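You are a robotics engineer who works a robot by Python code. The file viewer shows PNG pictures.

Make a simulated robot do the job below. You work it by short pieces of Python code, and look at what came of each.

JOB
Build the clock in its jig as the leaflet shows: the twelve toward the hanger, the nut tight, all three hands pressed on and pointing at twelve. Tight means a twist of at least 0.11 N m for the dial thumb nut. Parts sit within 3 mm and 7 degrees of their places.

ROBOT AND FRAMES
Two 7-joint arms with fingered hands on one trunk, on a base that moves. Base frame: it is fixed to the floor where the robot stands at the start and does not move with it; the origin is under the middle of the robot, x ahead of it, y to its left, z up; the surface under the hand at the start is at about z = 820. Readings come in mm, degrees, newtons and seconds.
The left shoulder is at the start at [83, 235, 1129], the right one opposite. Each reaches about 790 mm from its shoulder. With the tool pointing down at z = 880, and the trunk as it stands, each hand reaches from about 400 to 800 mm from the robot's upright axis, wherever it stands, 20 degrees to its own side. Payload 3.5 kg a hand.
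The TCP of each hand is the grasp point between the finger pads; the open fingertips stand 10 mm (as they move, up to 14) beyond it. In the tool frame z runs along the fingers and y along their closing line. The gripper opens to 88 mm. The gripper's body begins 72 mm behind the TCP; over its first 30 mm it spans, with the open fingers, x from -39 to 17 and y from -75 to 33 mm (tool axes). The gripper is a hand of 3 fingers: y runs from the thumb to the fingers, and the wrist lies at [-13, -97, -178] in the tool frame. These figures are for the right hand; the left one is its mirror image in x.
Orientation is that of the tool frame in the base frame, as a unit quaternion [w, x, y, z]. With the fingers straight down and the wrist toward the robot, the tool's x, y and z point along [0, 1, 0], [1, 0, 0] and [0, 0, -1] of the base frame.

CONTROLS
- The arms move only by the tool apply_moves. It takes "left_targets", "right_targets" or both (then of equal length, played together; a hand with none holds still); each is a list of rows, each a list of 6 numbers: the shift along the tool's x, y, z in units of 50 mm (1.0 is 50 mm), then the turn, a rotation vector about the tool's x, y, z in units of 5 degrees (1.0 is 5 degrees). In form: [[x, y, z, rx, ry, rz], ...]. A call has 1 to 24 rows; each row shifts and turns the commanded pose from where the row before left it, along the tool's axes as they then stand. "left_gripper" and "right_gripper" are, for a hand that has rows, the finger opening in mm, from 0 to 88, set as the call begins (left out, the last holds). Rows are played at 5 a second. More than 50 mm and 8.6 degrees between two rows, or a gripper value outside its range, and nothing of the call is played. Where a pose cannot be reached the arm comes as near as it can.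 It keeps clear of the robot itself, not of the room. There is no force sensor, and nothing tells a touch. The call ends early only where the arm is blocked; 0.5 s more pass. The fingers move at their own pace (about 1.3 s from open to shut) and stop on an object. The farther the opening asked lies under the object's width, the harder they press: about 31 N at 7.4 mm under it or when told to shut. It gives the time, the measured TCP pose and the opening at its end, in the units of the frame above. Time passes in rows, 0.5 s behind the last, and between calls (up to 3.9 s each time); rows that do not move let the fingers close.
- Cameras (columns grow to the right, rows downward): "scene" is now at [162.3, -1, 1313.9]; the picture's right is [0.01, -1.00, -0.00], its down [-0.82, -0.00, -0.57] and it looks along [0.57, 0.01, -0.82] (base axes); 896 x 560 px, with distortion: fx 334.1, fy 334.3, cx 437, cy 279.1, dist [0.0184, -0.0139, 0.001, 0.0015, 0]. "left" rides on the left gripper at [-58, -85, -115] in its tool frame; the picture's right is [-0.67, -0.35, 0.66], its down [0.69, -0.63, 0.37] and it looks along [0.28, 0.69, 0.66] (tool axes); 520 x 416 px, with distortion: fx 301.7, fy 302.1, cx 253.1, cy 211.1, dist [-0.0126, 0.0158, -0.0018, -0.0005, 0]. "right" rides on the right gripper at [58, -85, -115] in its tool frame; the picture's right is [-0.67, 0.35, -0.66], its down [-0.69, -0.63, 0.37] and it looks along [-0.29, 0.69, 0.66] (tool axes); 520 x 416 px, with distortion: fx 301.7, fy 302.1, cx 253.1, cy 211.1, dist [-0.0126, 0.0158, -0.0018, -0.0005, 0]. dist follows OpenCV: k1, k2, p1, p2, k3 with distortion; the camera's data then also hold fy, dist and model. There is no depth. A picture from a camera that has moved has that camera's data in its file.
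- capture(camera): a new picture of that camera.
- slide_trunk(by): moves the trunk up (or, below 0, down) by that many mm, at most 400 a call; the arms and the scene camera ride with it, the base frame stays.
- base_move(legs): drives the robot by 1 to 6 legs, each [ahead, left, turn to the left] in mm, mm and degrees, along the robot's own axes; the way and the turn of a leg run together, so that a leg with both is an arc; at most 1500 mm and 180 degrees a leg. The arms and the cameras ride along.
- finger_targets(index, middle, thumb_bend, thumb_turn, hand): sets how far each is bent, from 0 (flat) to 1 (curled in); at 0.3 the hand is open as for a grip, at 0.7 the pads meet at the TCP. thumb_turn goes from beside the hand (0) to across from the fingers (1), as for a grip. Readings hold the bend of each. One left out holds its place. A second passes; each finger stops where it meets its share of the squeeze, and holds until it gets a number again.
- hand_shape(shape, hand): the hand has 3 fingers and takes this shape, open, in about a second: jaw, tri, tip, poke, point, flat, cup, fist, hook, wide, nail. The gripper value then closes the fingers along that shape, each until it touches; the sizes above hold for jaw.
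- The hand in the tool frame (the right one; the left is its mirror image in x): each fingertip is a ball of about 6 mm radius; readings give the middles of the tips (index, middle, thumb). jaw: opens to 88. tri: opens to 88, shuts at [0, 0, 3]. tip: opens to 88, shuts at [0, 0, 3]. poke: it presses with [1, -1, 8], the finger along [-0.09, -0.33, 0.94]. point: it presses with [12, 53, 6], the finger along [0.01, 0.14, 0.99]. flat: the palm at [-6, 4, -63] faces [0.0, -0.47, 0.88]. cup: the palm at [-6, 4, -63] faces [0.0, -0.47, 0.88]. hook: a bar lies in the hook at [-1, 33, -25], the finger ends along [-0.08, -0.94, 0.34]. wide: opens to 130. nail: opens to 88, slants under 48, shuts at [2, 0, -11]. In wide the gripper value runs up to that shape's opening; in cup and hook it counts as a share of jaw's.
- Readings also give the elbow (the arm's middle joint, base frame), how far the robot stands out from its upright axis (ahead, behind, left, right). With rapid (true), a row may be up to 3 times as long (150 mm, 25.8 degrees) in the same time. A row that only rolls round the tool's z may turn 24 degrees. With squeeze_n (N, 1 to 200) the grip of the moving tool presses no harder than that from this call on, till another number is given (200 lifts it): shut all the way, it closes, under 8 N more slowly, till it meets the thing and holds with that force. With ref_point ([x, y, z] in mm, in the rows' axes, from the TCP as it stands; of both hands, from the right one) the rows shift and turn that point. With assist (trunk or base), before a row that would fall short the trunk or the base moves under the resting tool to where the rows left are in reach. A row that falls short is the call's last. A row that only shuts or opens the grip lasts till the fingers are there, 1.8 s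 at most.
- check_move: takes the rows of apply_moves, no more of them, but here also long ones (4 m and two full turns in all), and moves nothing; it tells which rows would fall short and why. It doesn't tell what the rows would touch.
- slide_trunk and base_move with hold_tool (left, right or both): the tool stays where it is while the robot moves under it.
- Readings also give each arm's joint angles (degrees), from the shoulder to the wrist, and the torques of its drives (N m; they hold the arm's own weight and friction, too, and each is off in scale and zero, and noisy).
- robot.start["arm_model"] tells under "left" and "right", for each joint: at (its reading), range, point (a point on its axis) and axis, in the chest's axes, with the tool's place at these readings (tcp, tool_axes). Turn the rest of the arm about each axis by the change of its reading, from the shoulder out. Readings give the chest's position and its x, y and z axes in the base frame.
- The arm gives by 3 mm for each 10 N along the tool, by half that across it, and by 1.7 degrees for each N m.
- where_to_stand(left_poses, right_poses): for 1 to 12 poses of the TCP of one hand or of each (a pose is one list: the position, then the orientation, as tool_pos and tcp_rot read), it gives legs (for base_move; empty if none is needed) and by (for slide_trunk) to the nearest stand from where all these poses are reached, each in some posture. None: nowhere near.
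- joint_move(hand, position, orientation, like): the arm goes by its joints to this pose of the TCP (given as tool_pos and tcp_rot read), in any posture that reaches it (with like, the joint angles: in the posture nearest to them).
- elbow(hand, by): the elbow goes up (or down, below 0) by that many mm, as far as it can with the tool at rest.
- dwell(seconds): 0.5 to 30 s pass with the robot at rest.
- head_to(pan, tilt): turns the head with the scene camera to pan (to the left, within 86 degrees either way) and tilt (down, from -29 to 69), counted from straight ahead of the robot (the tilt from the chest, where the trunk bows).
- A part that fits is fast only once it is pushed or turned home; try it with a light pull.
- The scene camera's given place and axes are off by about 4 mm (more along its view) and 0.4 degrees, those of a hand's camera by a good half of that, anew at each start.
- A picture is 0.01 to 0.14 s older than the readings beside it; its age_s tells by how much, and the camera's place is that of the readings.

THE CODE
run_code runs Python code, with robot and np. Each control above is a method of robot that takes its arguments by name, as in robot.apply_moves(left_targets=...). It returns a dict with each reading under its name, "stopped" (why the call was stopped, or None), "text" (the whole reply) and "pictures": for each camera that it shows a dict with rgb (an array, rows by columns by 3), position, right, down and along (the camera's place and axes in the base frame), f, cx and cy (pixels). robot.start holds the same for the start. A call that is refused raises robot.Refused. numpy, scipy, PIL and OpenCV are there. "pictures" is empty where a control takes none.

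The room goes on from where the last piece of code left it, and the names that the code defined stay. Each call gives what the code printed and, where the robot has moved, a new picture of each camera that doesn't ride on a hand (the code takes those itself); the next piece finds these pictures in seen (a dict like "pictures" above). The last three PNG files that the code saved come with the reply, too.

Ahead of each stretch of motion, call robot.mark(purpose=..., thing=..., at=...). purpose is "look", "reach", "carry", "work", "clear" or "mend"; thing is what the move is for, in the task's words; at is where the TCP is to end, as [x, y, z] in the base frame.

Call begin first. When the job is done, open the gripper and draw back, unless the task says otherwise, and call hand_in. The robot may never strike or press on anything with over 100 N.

Request:
begin()

```text
The code runs in /workdir/runs/start0.
t: 0.0
left_tool_pos: [542.1, 34.9, 1072.0]
left_tcp_rot: [-0.001, 0.707, 0.707, 0.0]
left_gripper_width: 87.5
left_shape: jaw
left_bend: [0.3, 0.3, 0.3, 0.97]
left_fingertips: [[-4.7, 49.0, 2.1], [9.1, 50.2, 2.7], [0.6, -50.3, 1.0]]
left_joint angles: [83.5, 26.7, -33.0, 100.2, 105.5, -153.9, 124.4]
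left_joint torques: [11.16, 2.54, 2.78, 0.84, -0.36, 0.02, -0.12]
left_elbow: [380.0, 272.6, 1077.1]
right_tool_pos: [406.0, -391.1, 1154.8]
right_tcp_rot: [-0.001, 0.707, 0.707, 0.0]
right_gripper_width: 87.7
right_shape: jaw
right_bend: [0.3, 0.3, 0.3, 0.97]
right_fingertips: [[4.3, 48.9, 2.6], [-9.7, 50.0, 3.2], [0.1, -50.1, 1.6]]
right_joint angles: [45.6, 139.6, -24.8, 117.5, 142.0, -60.0, 33.6]
right_joint torques: [3.36, 7.04, 4.08, -3.98, -0.04, 0.32, 0.04]
right_elbow: [17.7, -450.6, 1329.9]
trunk travel left (down, up): [-200.0, 255.0]
robot x, y, heading: [-3.5, -3.1, 0.1]
stands out: [605.0, 230.0, 335.0, 525.0]
chest position: [24.8, -0.7, 1120.9]
chest axes: [[0.9848, 0.0002, -0.1737], [0.0, 1.0, 0.0012], [0.1737, -0.0012, 0.9848]]
head pan, tilt: [0.4, 45.2]
at 0 s; pictures: scene
```

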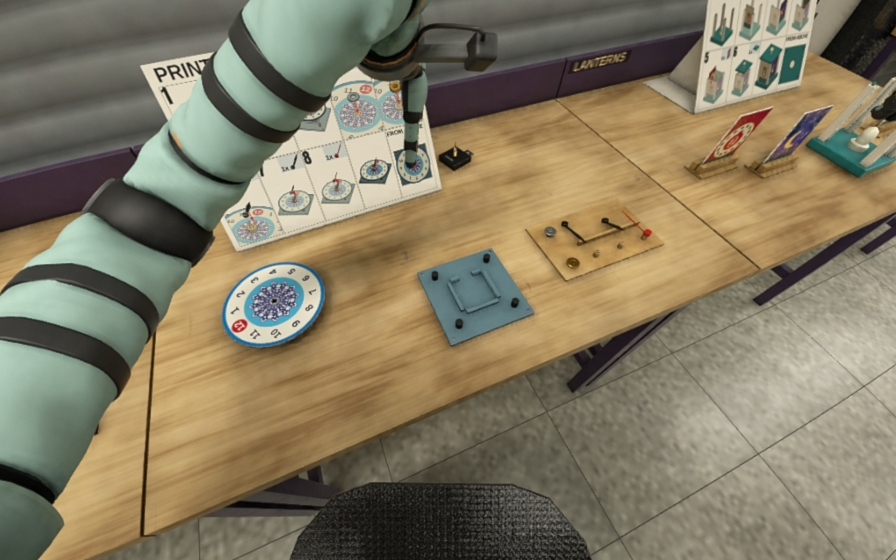

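```python
import numpy as np, cv2, json
from PIL import Image
print(robot.start.keys())
print(robot.start['arm_model'])
for k,v in robot.start['pictures'].items():
    print(k,{a:b for a,b in v.items() if a!='rgb'})
def save(p,name,scale=1,crop=None):
    im=p['rgb'] if isinstance(p,dict) else p
    im=np.asarray(im).astype(np.uint8)
    if crop is not None:
        x0,y0,x1,y1=crop; im=im[y0:y1,x0:x1]
    if scale!=1: im=cv2.resize(im,None,fx=scale,fy=scale,interpolation=cv2.INTER_CUBIC)
    Image.fromarray(im).save(name)
r=robot.capture(camera='left'); print(r.keys()); L0=r['pictures']['left']; print({a:b for a,b in L0.items() if a!='rgb'})
r=robot.capture(camera='right'); R0=r['pictures']['right']
r=robot.capture(camera='scene'); S0=r['pictures']['scene']
save(L0,'l.png',2); save(R0,'r.png',2); save(S0,'s.png',3,(400,120,700,360))
```

```text
dict_keys(['stopped', 'text', 't', 'left_tool_pos', 'left_tcp_rot', 'left_gripper_width', 'left_shape', 'left_bend', 'left_fingertips', 'left_joint angles', 'left_joint torques', 'left_elbow', 'right_tool_pos', 'right_tcp_rot', 'right_gripper_width', 'right_shape', 'right_bend', 'right_fingertips', 'right_joint angles', 'right_joint torques', 'right_elbow', 'trunk travel left (down, up)', 'robot x, y, heading', 'stands out', 'chest position', 'chest axes', 'head pan, tilt', 'pictures', 'arm_model'])
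{'left': {'at': [83.54, 26.68, -33.03, 100.21, 105.45, -153.9, 124.38], 'range': [[-66.0, 170.0], [-23.0, 147.0], [-147.0, 147.0], [2.0, 144.0], [-164.0, 164.0], [-164.0, 164.0], [-172.0, 172.0]], 'point': [[36.6, 174.3, 0.6], [56.4, 236.5, 17.5], [144.9, 253.7, 12.5], [356.8, 271.9, 19.1], [386.1, 202.3, 78.3], [387.1, 51.1, 200.5], [427.3, 51.0, 163.0]], 'axis': [[0.0007, -0.9557, -0.2944], [0.1098, -0.2926, 0.9499], [-0.9802, -0.1901, 0.0547], [0.0782, -0.6263, -0.7757], [-0.0051, 0.7778, -0.6285], [-0.8526, 0.4892, -0.1835], [-0.7324, 0.0014, 0.6809]], 'slides': [False, False, False, False, False, False, False], 'tcp': [513.6, 38.1, 42.4], 'tool_axes': [[0.0006, 1.0, -0.0013], [0.9846, -0.0004, 0.1751], [0.1751, -0.0014, -0.9846]]}, 'right': {'at': [45.55, 139.57, -24.81, 117.47, 141.99, -59.96, 33.62], 'range': [[-66.0, 170.0], [-23.0, 147.0], [-147.0, 147.0], [2.0, 144.0], [-164.0, 164.0], [-164.0, 164.0], [-172.0, 172.0]], 'point': [[36.6, -171.7, 1.0], [50.8, -237.3, 6.8], [16.0, -300.1, 61.7], [-39.3, -449.4, 202.8], [50.9, -447.0, 235.3], [238.4, -401.2, 258.6], [278.7, -401.3, 221.3]], 'axis': [[-0.001, -0.955, 0.2966], [-0.6983, -0.2116, -0.6838], [-0.3842, -0.6952, 0.6075], [-0.2552, 0.7124, 0.6538], [0.9645, 0.2354, 0.12], [0.693, -0.7208, 0.0124], [0.7333, -0.0006, -0.68]], 'slides': [False, False, False, False, False, False, False], 'tcp': [365.1, -388.7, 100.7], 'tool_axes': [[-0.0003, 1.0, -0.0013], [0.9843, 0.0006, 0.1764], [0.1764, -0.0012, -0.9843]]}}
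scene {'position': array([ 1.6230e+02, -1.0000e+00,  1.3139e+03]), 'right': array([ 0.0068, -1.    , -0.0024]), 'down': array([-0.8213, -0.0043, -0.5705]), 'along': array([ 0.5705,  0.0059, -0.8213]), 'f': 334.1, 'cx': 437.0, 'cy': 279.1, 'fy': 334.3, 'dist': array([ 0.0184, -0.0139,  0.001 ,  0.0015,  0.    ]), 'model': 'radial', 'age_s': 0.095}
right {'position': array([ 320.1, -332.4, 1269.4]), 'right': array([ 0.3484, -0.6702,  0.6553]), 'down': array([-0.6286, -0.6857, -0.367 ]), 'along': array([ 0.6953, -0.2841, -0.6601]), 'f': 301.7, 'cx': 253.1, 'cy': 211.1, 'fy': 302.1, 'dist': array([-0.0126,  0.0158, -0.0018, -0.0005,  0.    ]), 'model': 'radial', 'age_s': 0.098}
left {'position': array([ 456.4,  -23.7, 1185.3]), 'right': array([-0.3487, -0.669 , -0.6564]), 'down': array([-0.6305,  0.6855, -0.364 ]), 'along': array([ 0.6934,  0.287 , -0.6608]), 'f': 301.7, 'cx': 253.1, 'cy': 211.1, 'fy': 302.1, 'dist': array([-0.0126,  0.0158, -0.0018, -0.0005,  0.    ]), 'model': 'radial', 'age_s': 0.107}
dict_keys(['stopped', 'text', 'taken', 'pictures'])
{'position': array([ 456.4,  -23.7, 1185.3]), 'right': array([-0.3487, -0.669 , -0.6564]), 'down': array([-0.6305,  0.6855, -0.364 ]), 'along': array([ 0.6934,  0.287 , -0.6608]), 'f': 301.7, 'cx': 253.1, 'cy': 211.1, 'fy': 302.1, 'dist': array([-0.0126,  0.0158, -0.0018, -0.0005,  0.    ]), 'model': 'radial', 'age_s': 0.107}
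at 0 s; pictures: l.png, r.png, s.png
```

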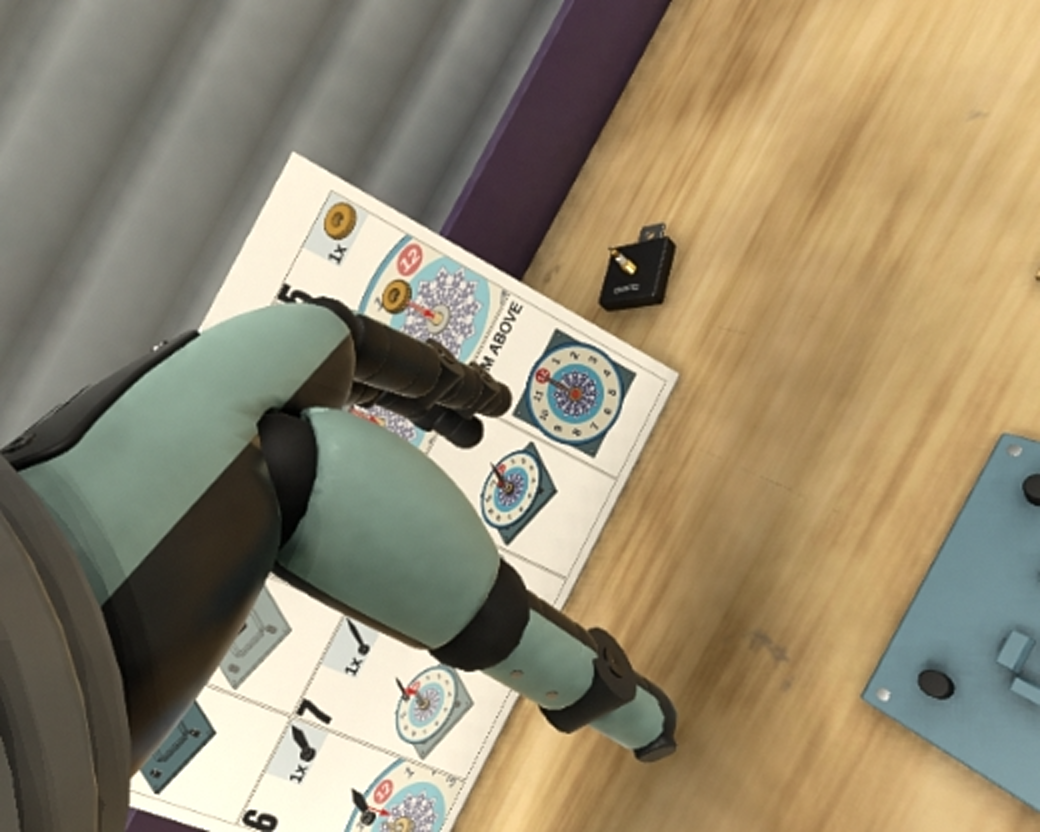

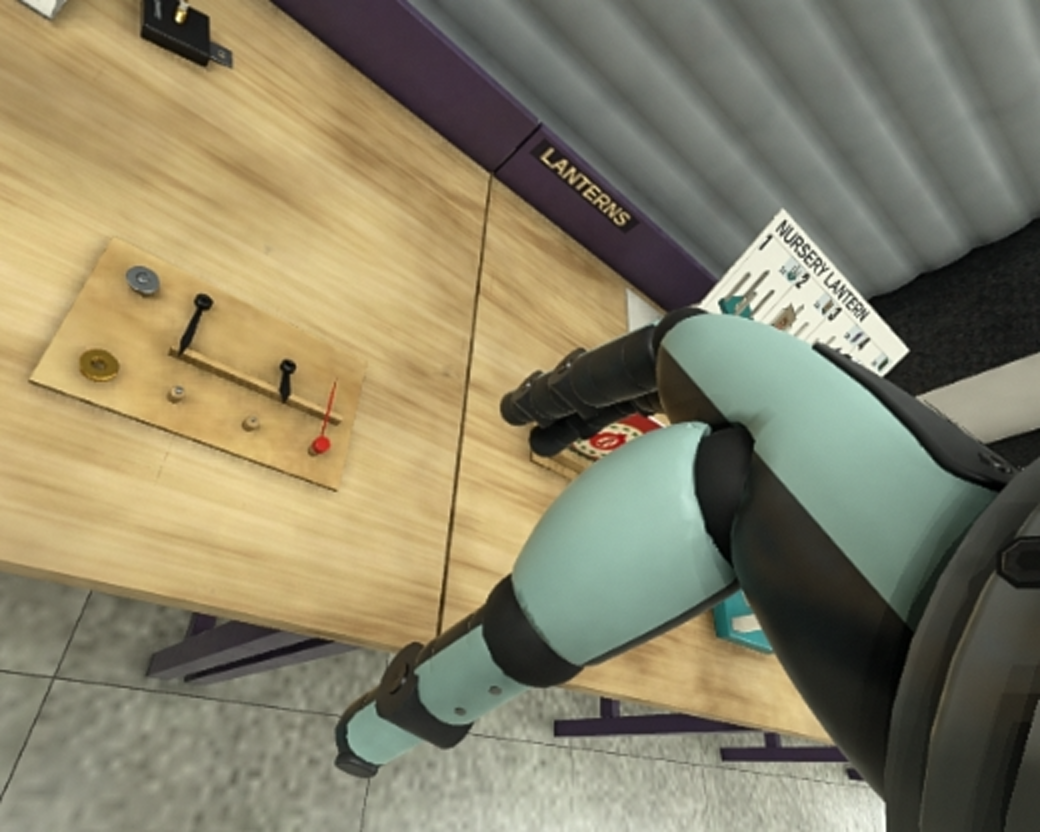

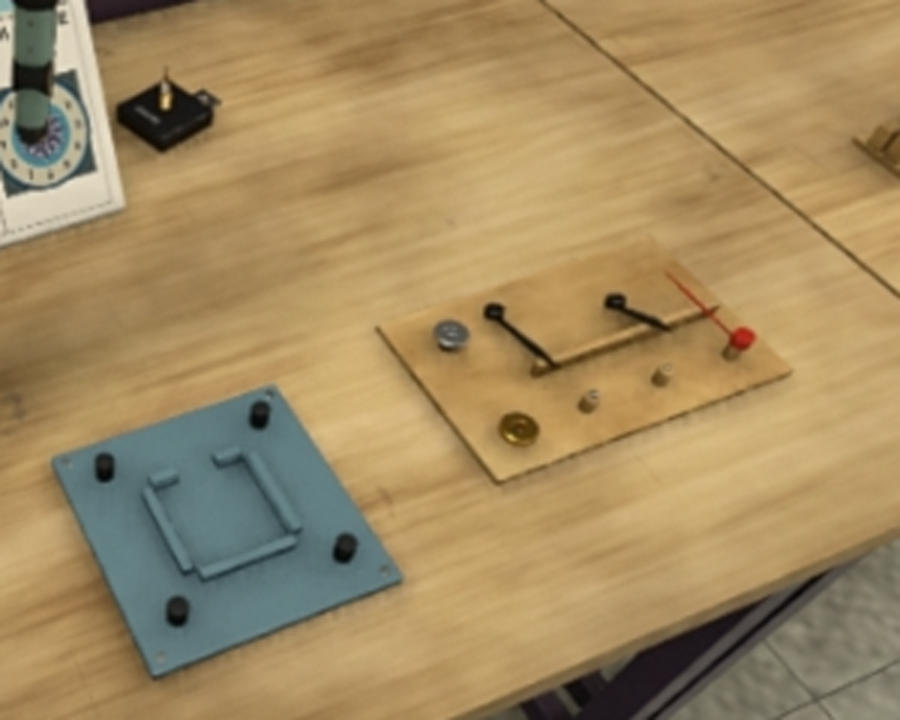

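```python
from scipy.spatial.transform import Rotation as Rot, Slerp
np.set_printoptions(precision=2,suppress=True,linewidth=160)
def KD(p):
    return np.array([[p['f'],0,p['cx']],[0,p.get('fy',p['f']),p['cy']],[0,0,1.]]),np.array(p['dist'],float)
def RC(p): return np.array([p['right'],p['down'],p['along']],float).T
def ray(p,u,v):
    K,D=KD(p); n=cv2.undistortPoints(np.array([[[u,v]]],float),K,D)[0,0]
    d=RC(p)@np.array([n[0],n[1],1.]); return np.array(p['position'],float),d/np.linalg.norm(d)
def hit(p,u,v,z):
    o,d=ray(p,u,v); return o+d*(z-o[2])/d[2]
def proj(p,X):
    X=np.atleast_2d(np.array(X,float)); K,D=KD(p)
    c=(X-np.array(p['position']))@RC(p)
    uv,_=cv2.projectPoints(c,np.zeros(3),np.zeros(3),K,D); return uv[:,0,:].squeeze()
def tri(obs):
    A=np.zeros((3,3));b=np.zeros(3);rs=[]
    for p,u,v in obs:
        o,d=ray(p,u,v);M=np.eye(3)-np.outer(d,d);A+=M;b+=M@o;rs.append((o,M))
    X=np.linalg.solve(A,b); return X,[round(float(np.linalg.norm(M@(X-o))),2) for o,M in rs]
def ortho(p,cx,cy,z,w,h,s,ang=0,grid=10):
    # top view on plane z; image up = direction ang (deg from +x), s px/mm
    a=np.radians(ang); up=np.array([np.cos(a),np.sin(a),0]); rt=np.array([np.sin(a),-np.cos(a),0])
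    W=int(w*s);H=int(h*s)
    jj,ii=np.meshgrid(np.arange(W),np.arange(H))
    X=np.array([cx,cy,z])+((jj-W/2)/s)[...,None]*rt+((H/2-ii)/s)[...,None]*up
    uv=proj(p,X.reshape(-1,3)).reshape(H,W,2).astype(np.float32)
    im=cv2.remap(np.asarray(p['rgb']).astype(np.uint8),uv[...,0],uv[...,1],cv2.INTER_CUBIC)
    if grid:
        for g in np.arange(-int(w/2/grid)*grid,w/2+.1,grid):
            x=int(round(W/2+g*s)); cv2.line(im,(x,0),(x,8),(255,0,0),1); cv2.putText(im,str(int(g)),(x-8,20),0,.35,(255,0,0),1)
        for g in np.arange(-int(h/2/grid)*grid,h/2+.1,grid):
            y=int(round(H/2-g*s)); cv2.line(im,(0,y),(8,y),(255,0,0),1); cv2.putText(im,str(int(g)),(10,y+4),0,.35,(255,0,0),1)
    return im
def zoom(p,crop,s,step=10):
    x0,y0,x1,y1=crop
    im=np.asarray(p['rgb']).astype(np.uint8)
    # pixel (u,v) -> ((u-x0)*s,(v-y0)*s)
    M=np.array([[s,0,-x0*s],[0,s,-y0*s]],float)
    im=cv2.warpAffine(im,M,(int((x1-x0)*s),int((y1-y0)*s)),flags=cv2.INTER_CUBIC)
    if step:
        for u in range(int(np.ceil(x0/step))*step,x1,step):
            cv2.line(im,(int((u-x0)*s),0),(int((u-x0)*s),8),(255,0,0),1); cv2.putText(im,str(u),(int((u-x0)*s)-10,20),0,.35,(255,0,0),1)
        for v in range(int(np.ceil(y0/step))*step,y1,step):
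            cv2.line(im,(0,int((v-y0)*s)),(8,int((v-y0)*s)),(255,0,0),1); cv2.putText(im,str(v),(10,int((v-y0)*s)+4),0,.35,(255,0,0),1)
    return im
for n,(u,v) in dict(dial=(274,301),jig=(475,293),j1=(418,274),j2=(491,249),j3=(534,313),j4=(451,345),mov=(455,160),wash=(550,231),nut=(573,263),b1=(526,229),b3=(663,244),b4=(566,280),edge1=(145,536),edge2=(760,268),leaf1=(237,251),leaf2=(441,189)).items():
    print(n,hit(S0,u,v,820))
print(tri([(S0,526,229.5),(R0,54.5,119)]),tri([(S0,663.5,244),(R0,168,244.5)]),tri([(S0,566,280.5),(R0,15,190.5)]))
print(tri([(S0,417.5,274),(L0,431.5,347.5)]),tri([(S0,491,249),(L0,501,217)]))
save(zoom(S0,(130,30,460,270),3.5,20),'a.png'); save(zoom(R0,(0,100,200,260),5.5),'b.png'); save(ortho(S0,600,0,820,1000,700,1.1,0,50),'c.png')
```

```text
dial [458.26 282.88 820.  ]
jig [476.17 -64.06 820.  ]
j1 [516.5   37.21 820.  ]
j2 [ 576.16 -100.47  820.  ]
j3 [ 437.13 -160.43  820.  ]
j4 [378.71 -20.43 820.  ]
mov [851.61 -37.87 820.  ]
wash [ 623.2  -221.54  820.  ]
nut [ 543.1  -249.05  820.  ]
b1 [ 628.47 -174.77  820.  ]
b3 [ 590.1  -431.03  820.  ]
b4 [ 504.71 -228.04  820.  ]
edge1 [136.13 344.68 820.  ]
edge2 [ 533.71 -585.43  820.  ]
leaf1 [569.   385.31 820.  ]
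leaf2 [748.07  -4.55 820.  ]
(array([ 612.79, -169.64,  834.18]), [0.74, 0.74]) (array([ 575.31, -415.78,  838.62]), [1.1, 1.1]) (array([ 495.3 , -222.14,  832.29]), [0.15, 0.15])
(array([516.56,  37.45, 819.63]), [0.7, 0.7]) (array([574.65, -99.49, 821.67]), [0.63, 0.63])
at 0 s; pictures: a.png, b.png, c.png
```

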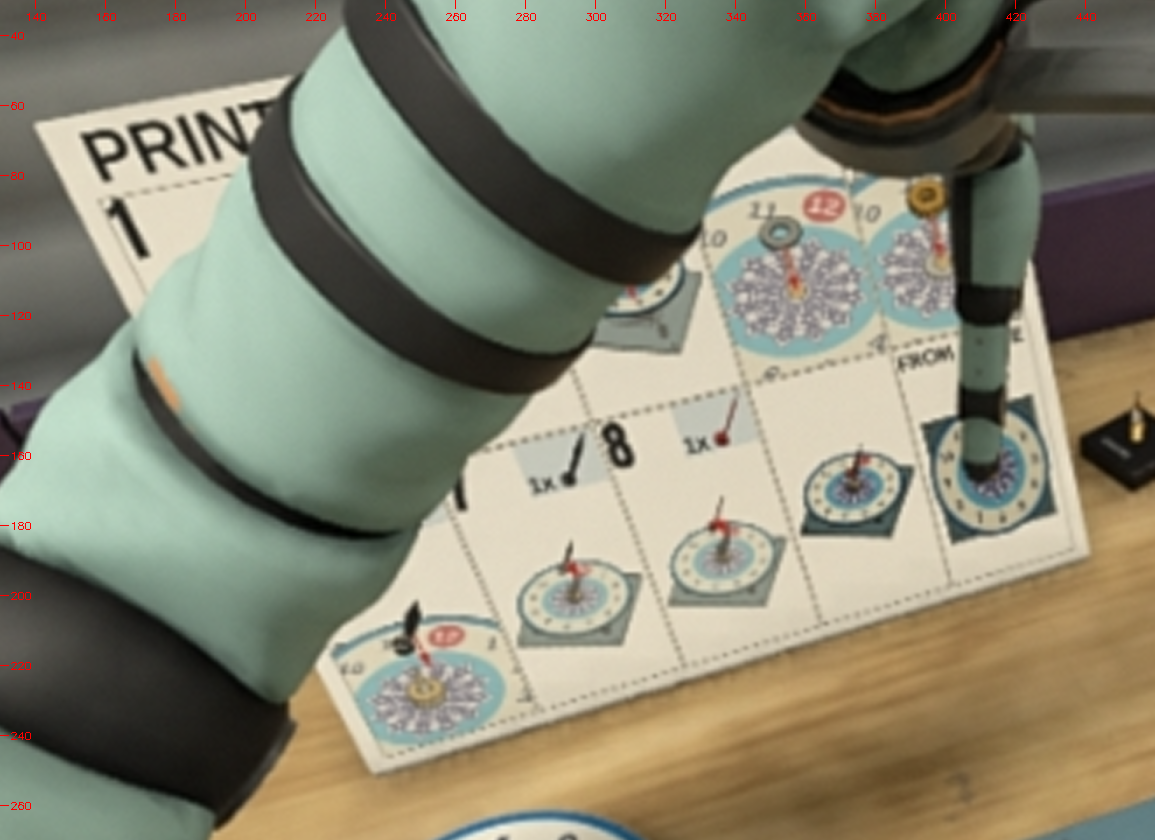

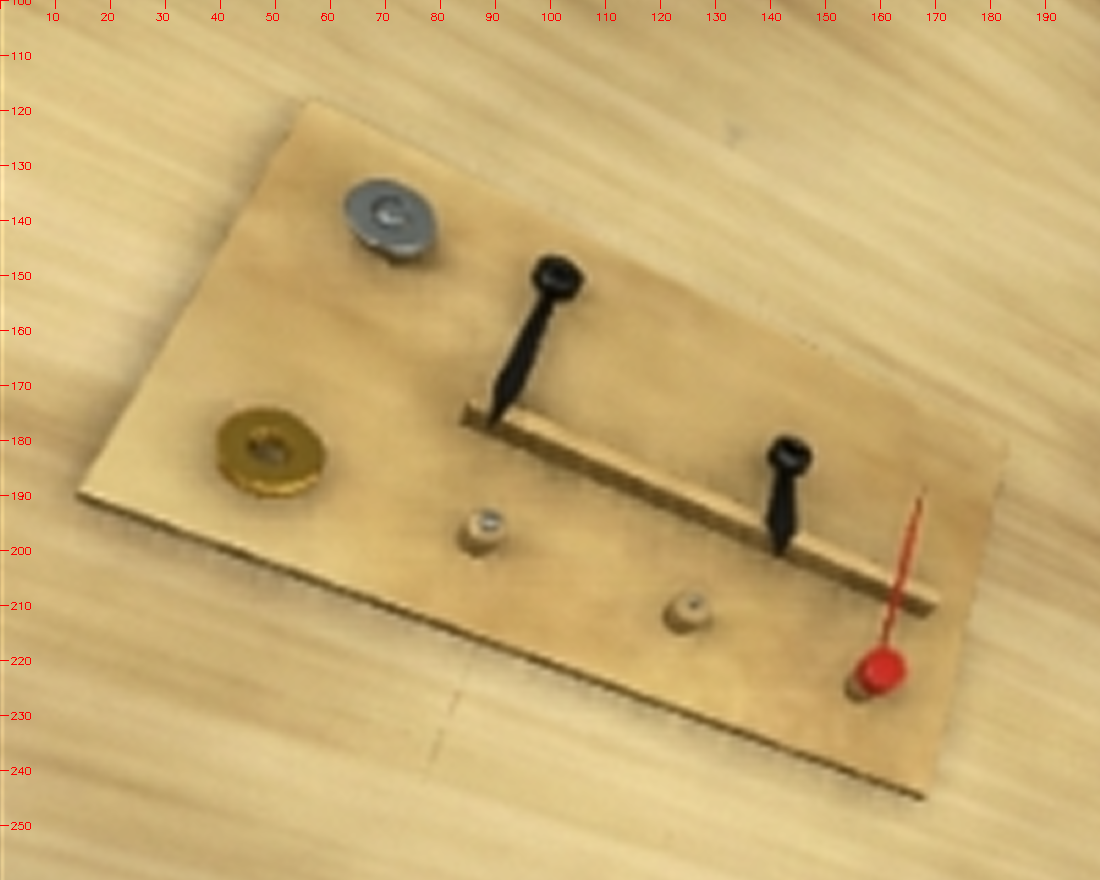

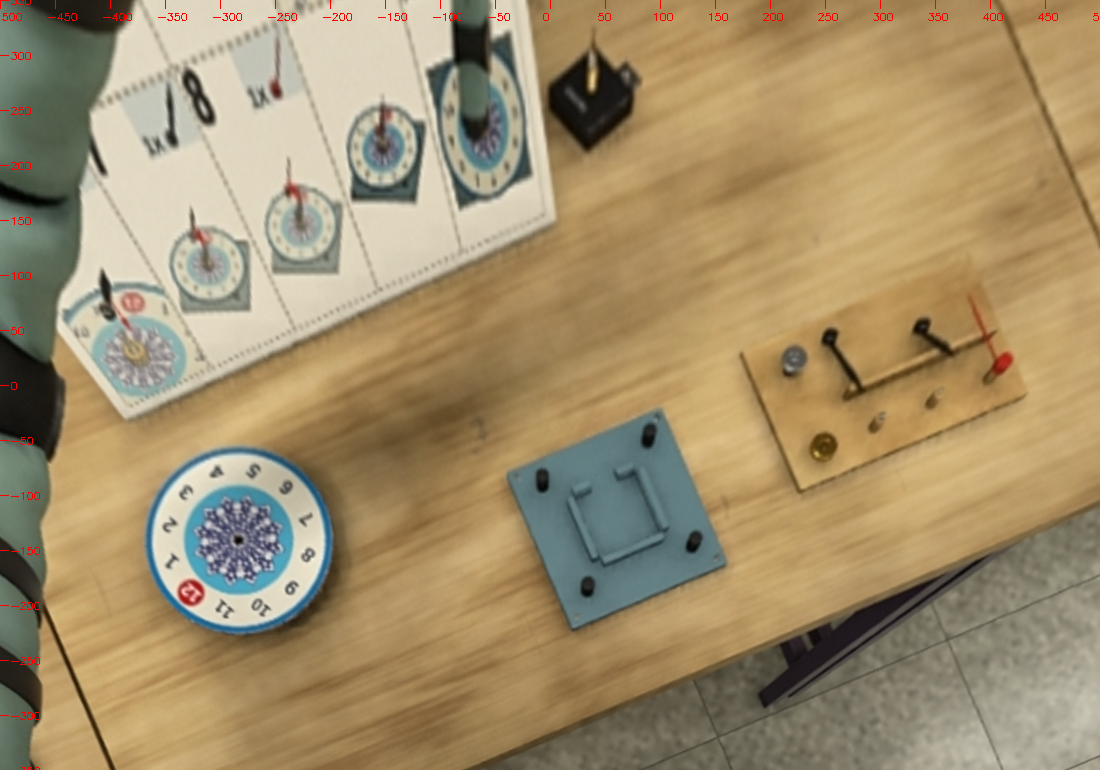

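```python
save(zoom(S0,(205,245,345,365),8),'a.png'); save(zoom(S0,(405,235,545,355),8),'b.png'); save(zoom(L0,(285,100,355,170),13,5),'c.png')
```

```text
at 0 s; pictures: a.png, b.png, c.png
```

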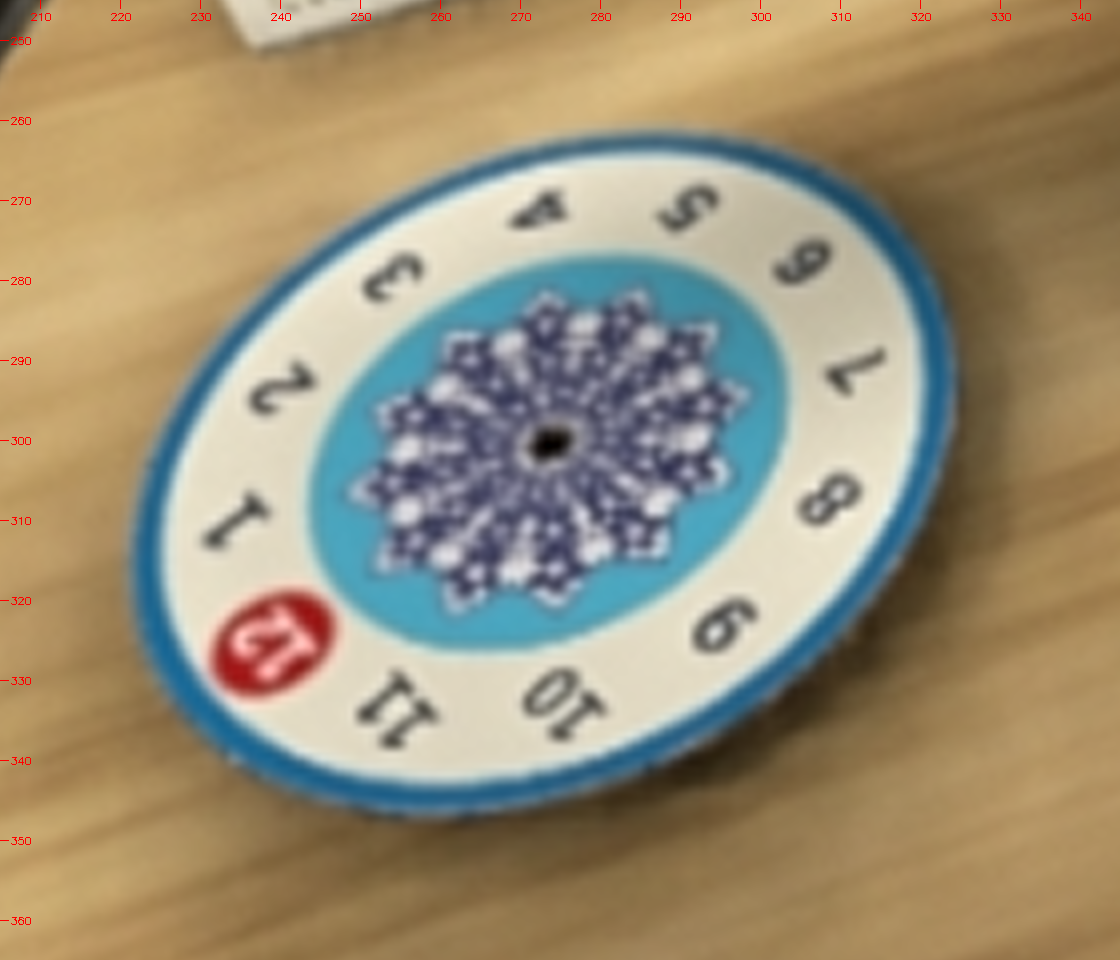

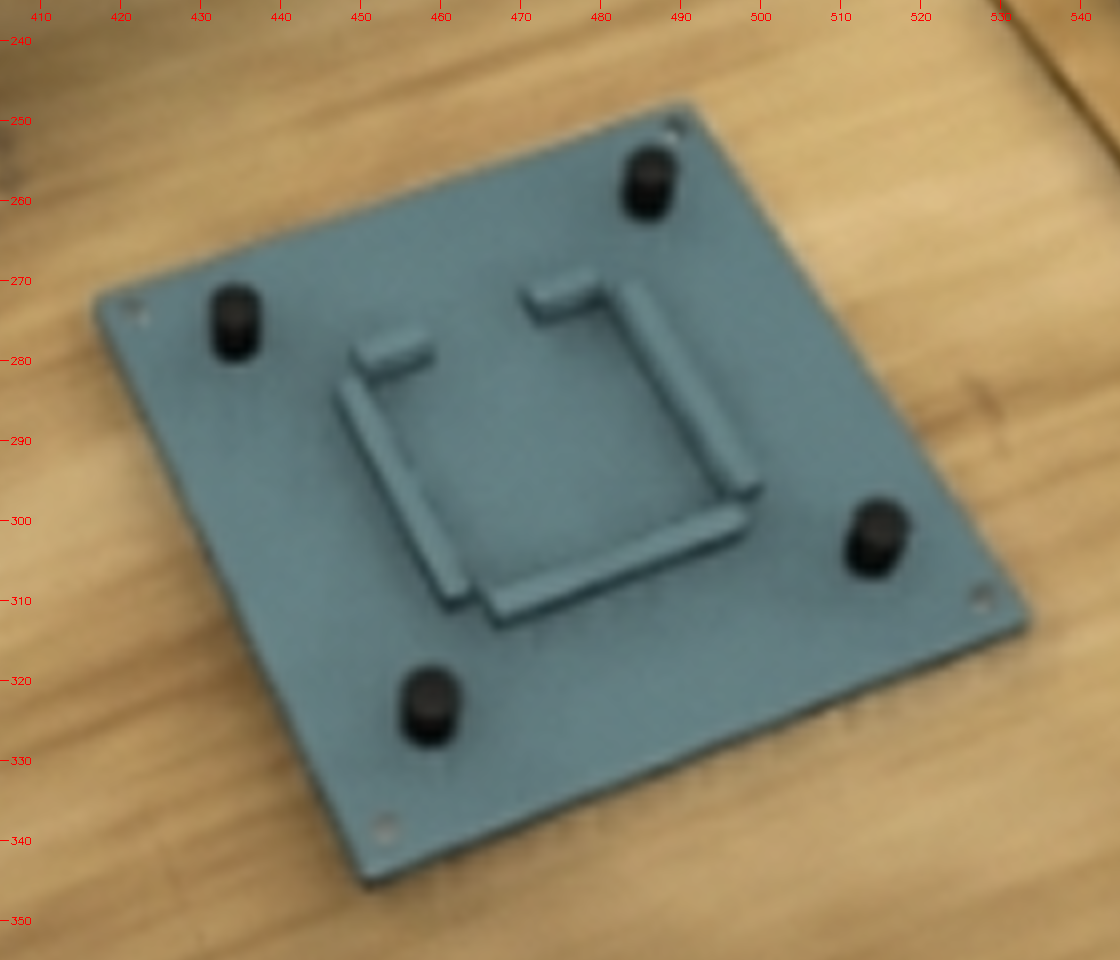

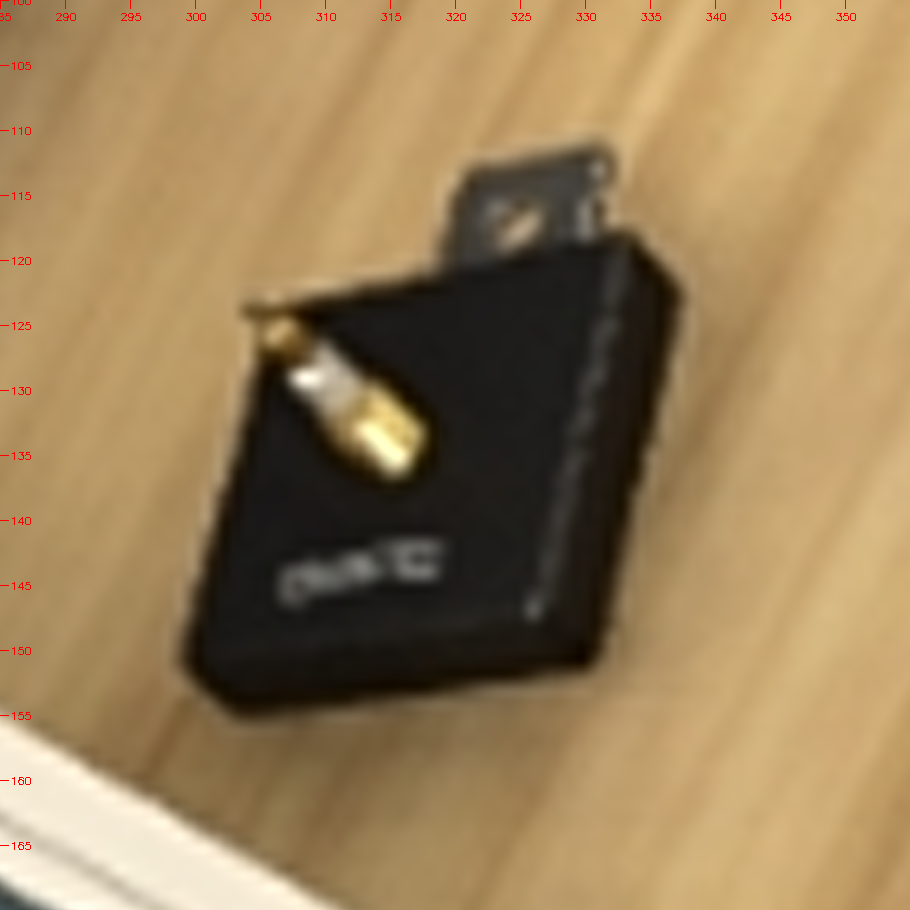

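```python
save(zoom(S0,(430,135,480,180),18,5),'a.png'); save(zoom(R0,(60,0,130,45),14,5),'b.png'); save(zoom(L0,(420,200,520,416),4.5,10),'c.png')
for z in (817,820,823):
    print(z,[hit(L0,u,v,z) for u,v in [(302.5,155.3),(331,151.3),(337.8,122.5)]])
print([hit(L0,u,v,836) for u,v in [(298.7,150.8),(326.3,147.3),(333.5,117.7),(304.8,123.5)]])
print(robot.start['text'])
```

```text
817 [array([851.8 ,   3.01, 817.  ]), array([809.96, -34.17, 817.  ]), array([845.51, -74.59, 817.  ])]
820 [array([848.58,   2.79, 820.  ]), array([807.08, -34.08, 820.  ]), array([842.34, -74.18, 820.  ])]
823 [array([845.35,   2.58, 823.  ]), array([804.2, -34. , 823. ]), array([839.17, -73.76, 823.  ])]
[array([845.87,   1.24, 836.  ]), array([805.  , -33.18, 836.  ]), array([840.4 , -73.62, 836.  ]), array([883.38, -37.52, 836.  ])]
t: 0.0
left_tool_pos: [542.1, 34.9, 1072.0]
left_tcp_rot: [-0.001, 0.707, 0.707, 0.0]
left_gripper_width: 87.5
left_shape: jaw
left_bend: [0.3, 0.3, 0.3, 0.97]
left_fingertips: [[-4.7, 49.0, 2.1], [9.1, 50.2, 2.7], [0.6, -50.3, 1.0]]
left_joint angles: [83.5, 26.7, -33.0, 100.2, 105.5, -153.9, 124.4]
left_joint torques: [11.16, 2.54, 2.78, 0.84, -0.36, 0.02, -0.12]
left_elbow: [380.0, 272.6, 1077.1]
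right_tool_pos: [406.0, -391.1, 1154.8]
right_tcp_rot: [-0.001, 0.707, 0.707, 0.0]
right_gripper_width: 87.7
right_shape: jaw
right_bend: [0.3, 0.3, 0.3, 0.97]
right_fingertips: [[4.3, 48.9, 2.6], [-9.7, 50.0, 3.2], [0.1, -50.1, 1.6]]
right_joint angles: [45.6, 139.6, -24.8, 117.5, 142.0, -60.0, 33.6]
right_joint torques: [3.36, 7.04, 4.08, -3.98, -0.04, 0.32, 0.04]
right_elbow: [17.7, -450.6, 1329.9]
trunk travel left (down, up): [-200.0, 255.0]
robot x, y, heading: [-3.5, -3.1, 0.1]
stands out: [605.0, 230.0, 335.0, 525.0]
chest position: [24.8, -0.7, 1120.9]
chest axes: [[0.9848, 0.0002, -0.1737], [0.0, 1.0, 0.0012], [0.1737, -0.0012, 0.9848]]
head pan, tilt: [0.4, 45.2]
at 0 s; pictures: a.png, b.png, c.png
```

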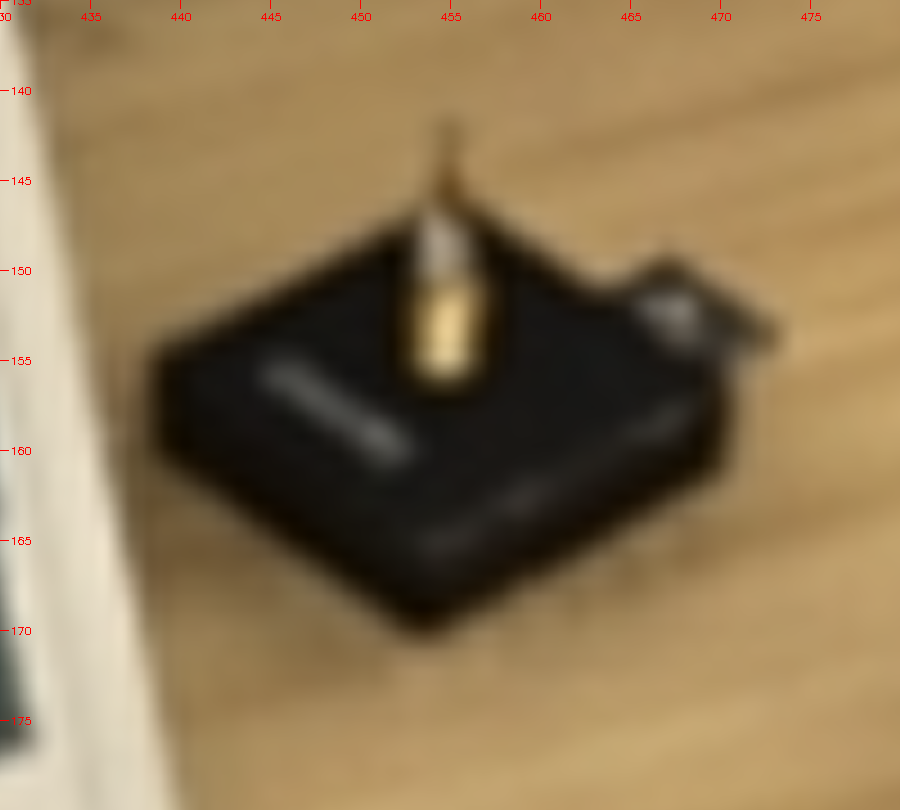

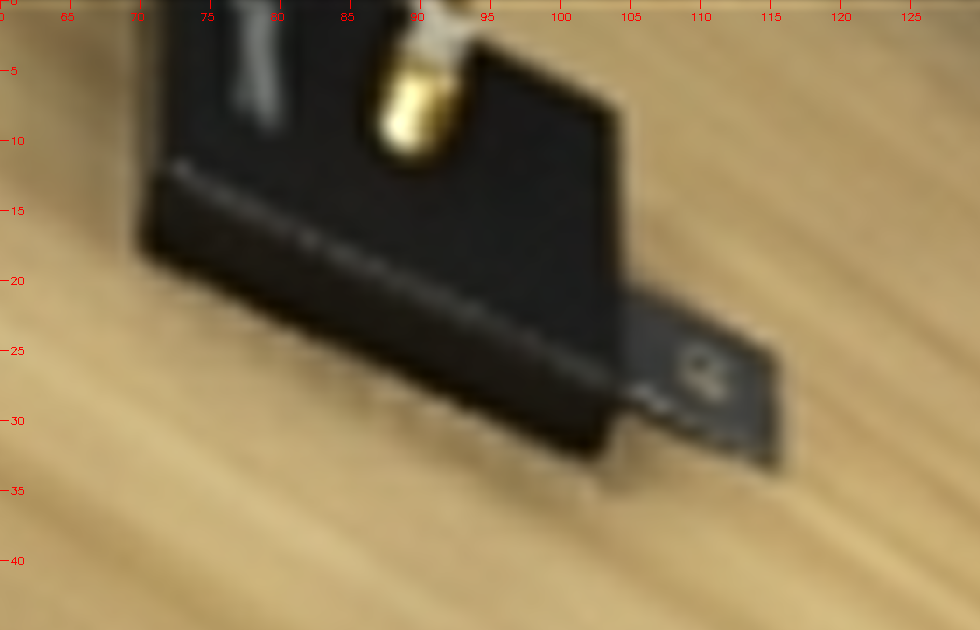

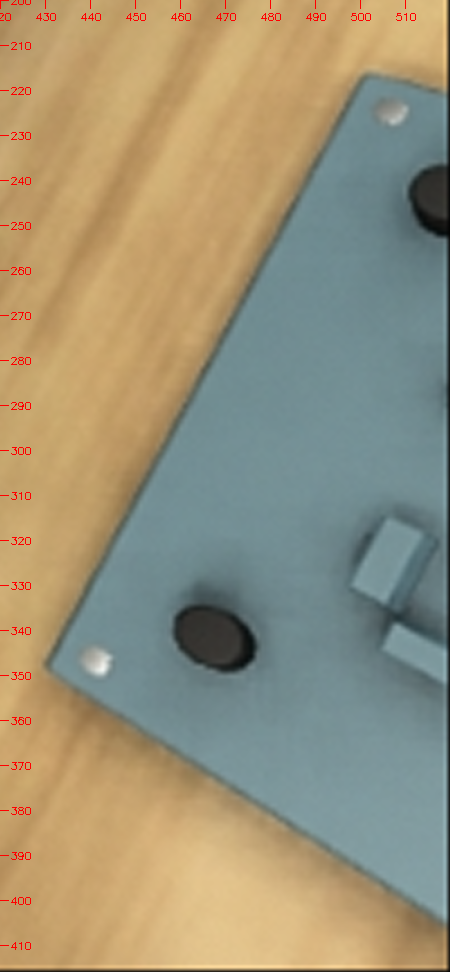

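```python
print('mov near bottom',tri([(S0,453.6,170.8),(L0,331,151.5),(R0,69.7,17.8)]))
print('mov right bottom',tri([(S0,470.6,161.2),(L0,337.8,122.5),(R0,102.7,33.2)]))
print('mov left bottom',tri([(S0,438.6,160.2),(L0,302.5,155.3)]))
print('mov left top',tri([(S0,438.2,154.6),(L0,298.7,150.8)]))
print('mov far top',tri([(S0,454.8,145.6),(R0,104.3,7.5)]))
print('hanger c1',tri([(S0,473.5,153.5),(L0,332,110.7),(R0,115.8,33.7)]))
print('hanger c2',tri([(S0,467.2,149),(L0,321,112.7),(R0,115.4,25.3)]))
print('tip',tri([(S0,454.9,141.5),(L0,303.8,123.6)]))
print('post top',tri([(S0,434.4,273.2),(L0,467.7,341.7)]))
print('screw',tri([(S0,421.8,273.8),(L0,441.2,346.8)]),tri([(S0,489.4,251.2),(L0,506.6,224.6)]))
print('washer',tri([(S0,550.3,231.3),(R0,71,139.3)]))
print('nut',tri([(S0,572.8,262.5),(R0,49,181.3)]))
print('min hub',tri([(S0,564.5,223.5),(R0,101.3,150.2)]))
print('hr hub',tri([(S0,605,220),(R0,143.5,182.6)]))
print('sec hub',tri([(S0,647.3,232.3),(R0,160.3,221.5)]))
AM=robot.start['arm_model']
def Rdown(yaw):  # fingers down, tool y at yaw (deg from +x)
    a=np.radians(yaw); y=np.array([np.cos(a),np.sin(a),0]); z=np.array([0,0,-1.]); return np.array([np.cross(y,z),y,z]).T
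def q_of(R):
    x,y,z,w=Rot.from_matrix(R).as_quat(); return [float(w),float(x),float(y),float(z)]
def R_of(q): return Rot.from_quat([q[1],q[2],q[3],q[0]]).as_matrix()
def pose(p,R): return [float(a) for a in p]+q_of(R)
rp=[pose([845,-36,840],Rdown(41)),pose([477,-61,840],Rdown(114))]
print(robot.where_to_stand(right_poses=rp)['text'])
print(robot.where_to_stand(right_poses=rp[:1])['text'])
print(robot.where_to_stand(right_poses=rp[1:])['text'])
```

```text
mov near bottom (array([795.07, -33.31, 830.58]), [1.41, 1.14, 2.48])
mov right bottom (array([831.6 , -73.14, 829.45]), [1.37, 0.61, 1.89])
mov left bottom (array([839.09,   1.69, 828.6 ]), [0.5, 0.5])
mov left top (array([836.35,   1.39, 844.91]), [0.82, 0.82])
mov far top (array([872.39, -37.19, 842.1 ]), [1.94, 1.94])
hanger c1 (array([859.18, -81.46, 830.51]), [1.54, 1.2, 2.74])
hanger c2 (array([873.73, -67.58, 832.56]), [1.74, 1.28, 2.82])
tip (array([821.82, -34.24, 887.66]), [0.18, 0.18])
post top (array([501.77,   5.94, 842.85]), [1.06, 1.06])
screw (array([511.57,  28.84, 827.17]), [1.02, 1.02]) (array([564.07, -95.12, 827.95]), [0.29, 0.29])
washer (array([ 595.68, -209.25,  848.47]), [0.14, 0.14])
nut (array([ 527.95, -237.84,  842.01]), [0.6, 0.6])
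min hub (array([ 621.77, -243.05,  842.25]), [0.27, 0.27])
hr hub (array([ 627.92, -320.59,  846.  ]), [0.04, 0.04])
sec hub (array([ 585.99, -380.34,  857.81]), [0.56, 0.56])
legs: [[150.0, 0.0, 0.0], [0.0, 0.0, 30.0]]
by: 0.0
legs: [[150.0, 0.0, 0.0], [0.0, 0.0, 30.0]]
by: 0.0
legs: []
by: 0.0
at 0 s; pictures: scene
```

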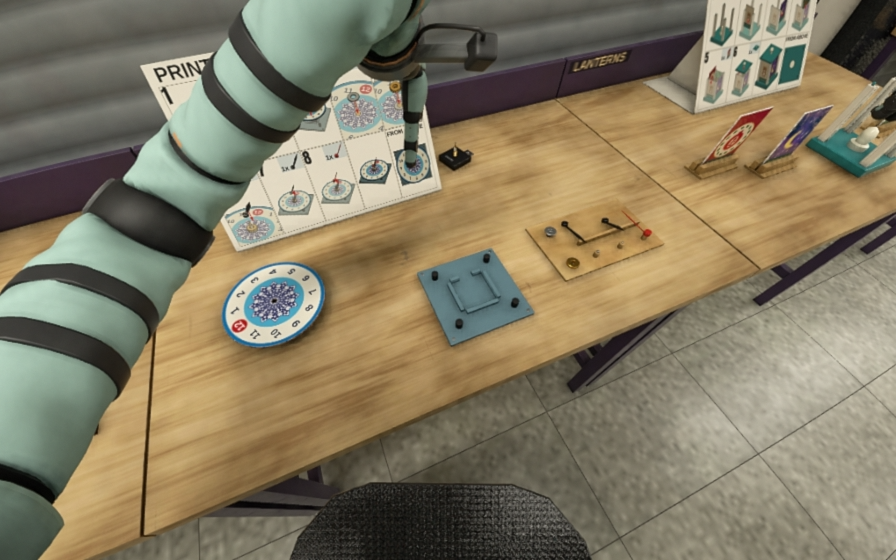

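```python
from scipy.optimize import least_squares
def rodr(ax,t):
    x,y,z=ax;c=np.cos(t);s=np.sin(t);C=1-c
    return np.array([[c+x*x*C,x*y*C-z*s,x*z*C+y*s],[y*x*C+z*s,c+y*y*C,y*z*C-x*s],[z*x*C-y*s,z*y*C+x*s,c+z*z*C]])
MOD={}
for h in ('left','right'):
    m=AM[h]; ax=np.array(m['axis']); ax/=np.linalg.norm(ax,axis=1)[:,None]
    U,_,Vt=np.linalg.svd(np.array(m['tool_axes']).T)
    MOD[h]=dict(at=np.array(m['at']),rg=np.array(m['range']),pt=np.array(m['point']),ax=ax,tcp=np.array(m['tcp']),R=U@Vt)
def fk(h,q,chest):
    m=MOD[h]; R=chest[1].copy(); t=chest[0].copy(); P=[];A=[]
    for i in range(7):
        P.append(R@m['pt'][i]+t);A.append(R@m['ax'][i])
        Ri=rodr(m['ax'][i],np.radians(q[i]-m['at'][i])); t=t+R@(m['pt'][i]-Ri@m['pt'][i]); R=R@Ri
    return R@m['tcp']+t,R@m['R'],np.array(P),np.array(A)
def jac(p,P,A): return np.vstack([np.cross(A,p-P).T/200,A.T])
def ik(h,p,R,chest,q0,n=60,center=0.0):
    m=MOD[h]; q=np.array(q0,float); lo,hi=m['rg'].T; mid=(lo+hi)/2; hw=(hi-lo)/2
    for it in range(n):
        pp,RR,P,A=fk(h,q,chest); e=np.r_[(p-pp)/200,Rot.from_matrix(R@RR.T).as_rotvec()]
        J=jac(pp,P,A); Ji=J.T@np.linalg.inv(J@J.T+1e-3*np.eye(6))
        dq=Ji@e
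        if center and it<n-8:
            g=-((q-mid)/hw)**5*center*100/hw; N=np.eye(7)-np.linalg.pinv(J)@J; dq=dq+N@g
        elif np.linalg.norm(e)<1e-4: break
        s=np.abs(dq).max(); dq*=min(1,0.35/max(s,1e-9)); q=np.clip(q+np.degrees(dq),lo+1,hi-1)
    pp,RR,P,A=fk(h,q,chest); e=np.r_[(p-pp)/200,Rot.from_matrix(R@RR.T).as_rotvec()]
    return q,np.linalg.norm(e),min((q-lo).min(),(hi-q).min()),np.linalg.svd(jac(pp,P,A))[1][-1],P
def chest_of(r): return np.array(r['chest position'],float),np.array(r['chest axes'],float).T
C0=chest_of(robot.start)
def Rz(d): return Rot.from_euler('z',d,degrees=True).as_matrix()
def chest_at(x,y,hd,dz=0): return Rz(hd)@C0[0]+np.array([x,y,dz]),Rz(hd)@C0[1]
for h in ('left','right'): print(fk(h,robot.start[h+'_joint angles'],C0)[0],robot.start[h+'_tool_pos'])
def Rside(phi,tilt):  # fingers along phi, pointing down by tilt, thumb up
    a=np.radians(phi);t=np.radians(tilt); z=np.array([np.cos(a)*np.cos(t),np.sin(a)*np.cos(t),-np.sin(t)])
    y=np.array([-np.cos(a)*np.sin(t),-np.sin(a)*np.sin(t),-np.cos(t)]); return np.array([np.cross(y,z),y,z]).T
rng=np.random.default_rng(0)
def allik(h,p,R,chest,N=14):
    out=[]; lo,hi=MOD[h]['rg'].T
    for k in range(N):
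        q,e,mg,sv,P=ik(h,np.array(p,float),R,chest,rng.uniform(lo*.8+hi*.2,lo*.2+hi*.8),70,0.4)
        if e<3e-3 and not any(np.abs(q-o[0]).max()<25 for o in out): out.append((q,mg,sv,P[3]))
    return sorted(out,key=lambda o:-o[1])
def u2(d): return np.array([np.cos(np.radians(d)),np.sin(np.radians(d)),0])
import time;t0=time.time()
ch=chest_at(60,-100,28)
for nm,h,p,R in [('mov','right',[835,-36,845],Rdown(41)),('movj','right',[473,-61,845],Rdown(114)),('min','right',[622,-243,845],Rdown(-55)),('min','right',[622,-243,845],Rdown(-25)),('j0','right',[473,-61,865],Rdown(-20)),('j0','right',[473,-61,865],Rdown(45)),('j150','right',[473,-61,865],Rdown(150)),('dial','left',np.array([440,265,860])-68*u2(30),Rside(30,15)),('dialj','left',np.array([473,-61,845])-68*u2(-85),Rside(-85,15))]:
    print(nm)
    for o in allik(h,p,R,ch): print('   ',o[0].round(),round(o[1]),round(o[2],2),o[3].round())
print(time.time()-t0)
```

```text
[ 537.96   37.67 1073.26] [542.1, 34.9, 1072.0]
[ 401.64 -389.34 1156.4 ] [406.0, -391.1, 1154.8]
mov
    [ 73.  47. -56.  48.  91. -55.  15.] 46 0.23 [ 538. -275. 1057.]
    [ 64.  22.  16.  47.  44. -82.   1.] 45 0.3 [ 501. -202.  983.]
    [ 80.   5.  77.  48.  -6. -80. -27.] 28 0.29 [ 483. -115. 1024.]
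    [  73.   47.  -55.   48. -119.   56.  165.] 7 0.23 [ 538. -274. 1056.]
movj
    [ 32.  55. -26. 123. 108. -88.  -7.] 21 0.47 [ 454. -416.  960.]
    [  40.   65.  -38.  123. -113.   74.  127.] 21 0.41 [ 476. -427. 1010.]
    [ 101.   76. -115.  124.  -72.   24.  130.] 20 0.18 [ 519. -375. 1194.]
    [ 69.  77. -76. 125. -94.  46. 135.] 19 0.27 [ 507. -416. 1114.]
min
    [  98.   80. -114.  120. -148.  102.  -63.] 16 0.51 [ 509. -399. 1192.]
    [  33.   -8.   28.  119.   -1. -136.   89.] 15 0.54 [ 329. -177.  847.]
    [ 31.  -3.  23. 118.  75. 145. 164.] 8 0.34 [ 336. -203.  841.]
min
    [  23.    3.   22.  126.   27. -134.   74.] 18 0.43 [ 322. -253.  827.]
    [ 26.  -3.  27. 127. 105. 129. 150.] 17 0.3 [ 315. -219.  830.]
    [  45.   87.  -53.  128.   75. -105.  146.] 16 0.31 [ 461. -479. 1109.]
    [  17.   58.  -10.  126.  154.  134. -146.] 10 0.35 [ 409. -466.  955.]
    [ -55.  141.   31.  121. -145.   67.  -62.] 6 0.36 [ 472. -382. 1248.]
    [  83.   91.  -99.  128. -163.   91.  -83.] 1 0.42 [ 479. -453. 1174.]
j0
    [ 121.   41. -122.  134. -139.   95.  -42.] 10 0.46 [ 511. -185. 1252.]
    [  16.  -19.  -19.  132.    3. -149.   94.] 4 0.5 [ 217. -161.  837.]
    [  78.   49.  -79.  135.  161.  162. -106.] 2 0.39 [ 541. -274. 1072.]
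j0
    [ 15.   1.  -6. 143. 129. 143. 121.] 1 0.26 [ 277. -253.  817.]
j150
    [ 75.  70. -75. 113. -81.  73.  84.] 31 0.42 [ 527. -374. 1114.]
    [ 63.  66. -59. 113. 137. -84. -47.] 27 0.46 [ 519. -381. 1071.]
dial
    [ 14.   5. -26. 135. 119. 129. -20.] 9 0.25 [ 41. 176. 816.]
    [  49.   46.  -60.  136.   62. -125.  -52.] 8 0.26 [106. 385. 956.]
    [  77.   53.  -90.  137.   63. -109.  -35.] 7 0.31 [ 165.  408. 1071.]
dialj
    [ 77.  34. -76.  94. -96.  62. -65.] 50 0.33 [ 234.  343. 1036.]
    [ 78.  34. -78.  94. 118. -60. 148.] 24 0.34 [ 236.  344. 1042.]
5.507053852081299
at 0 s; pictures: none, as the robot has not moved
```

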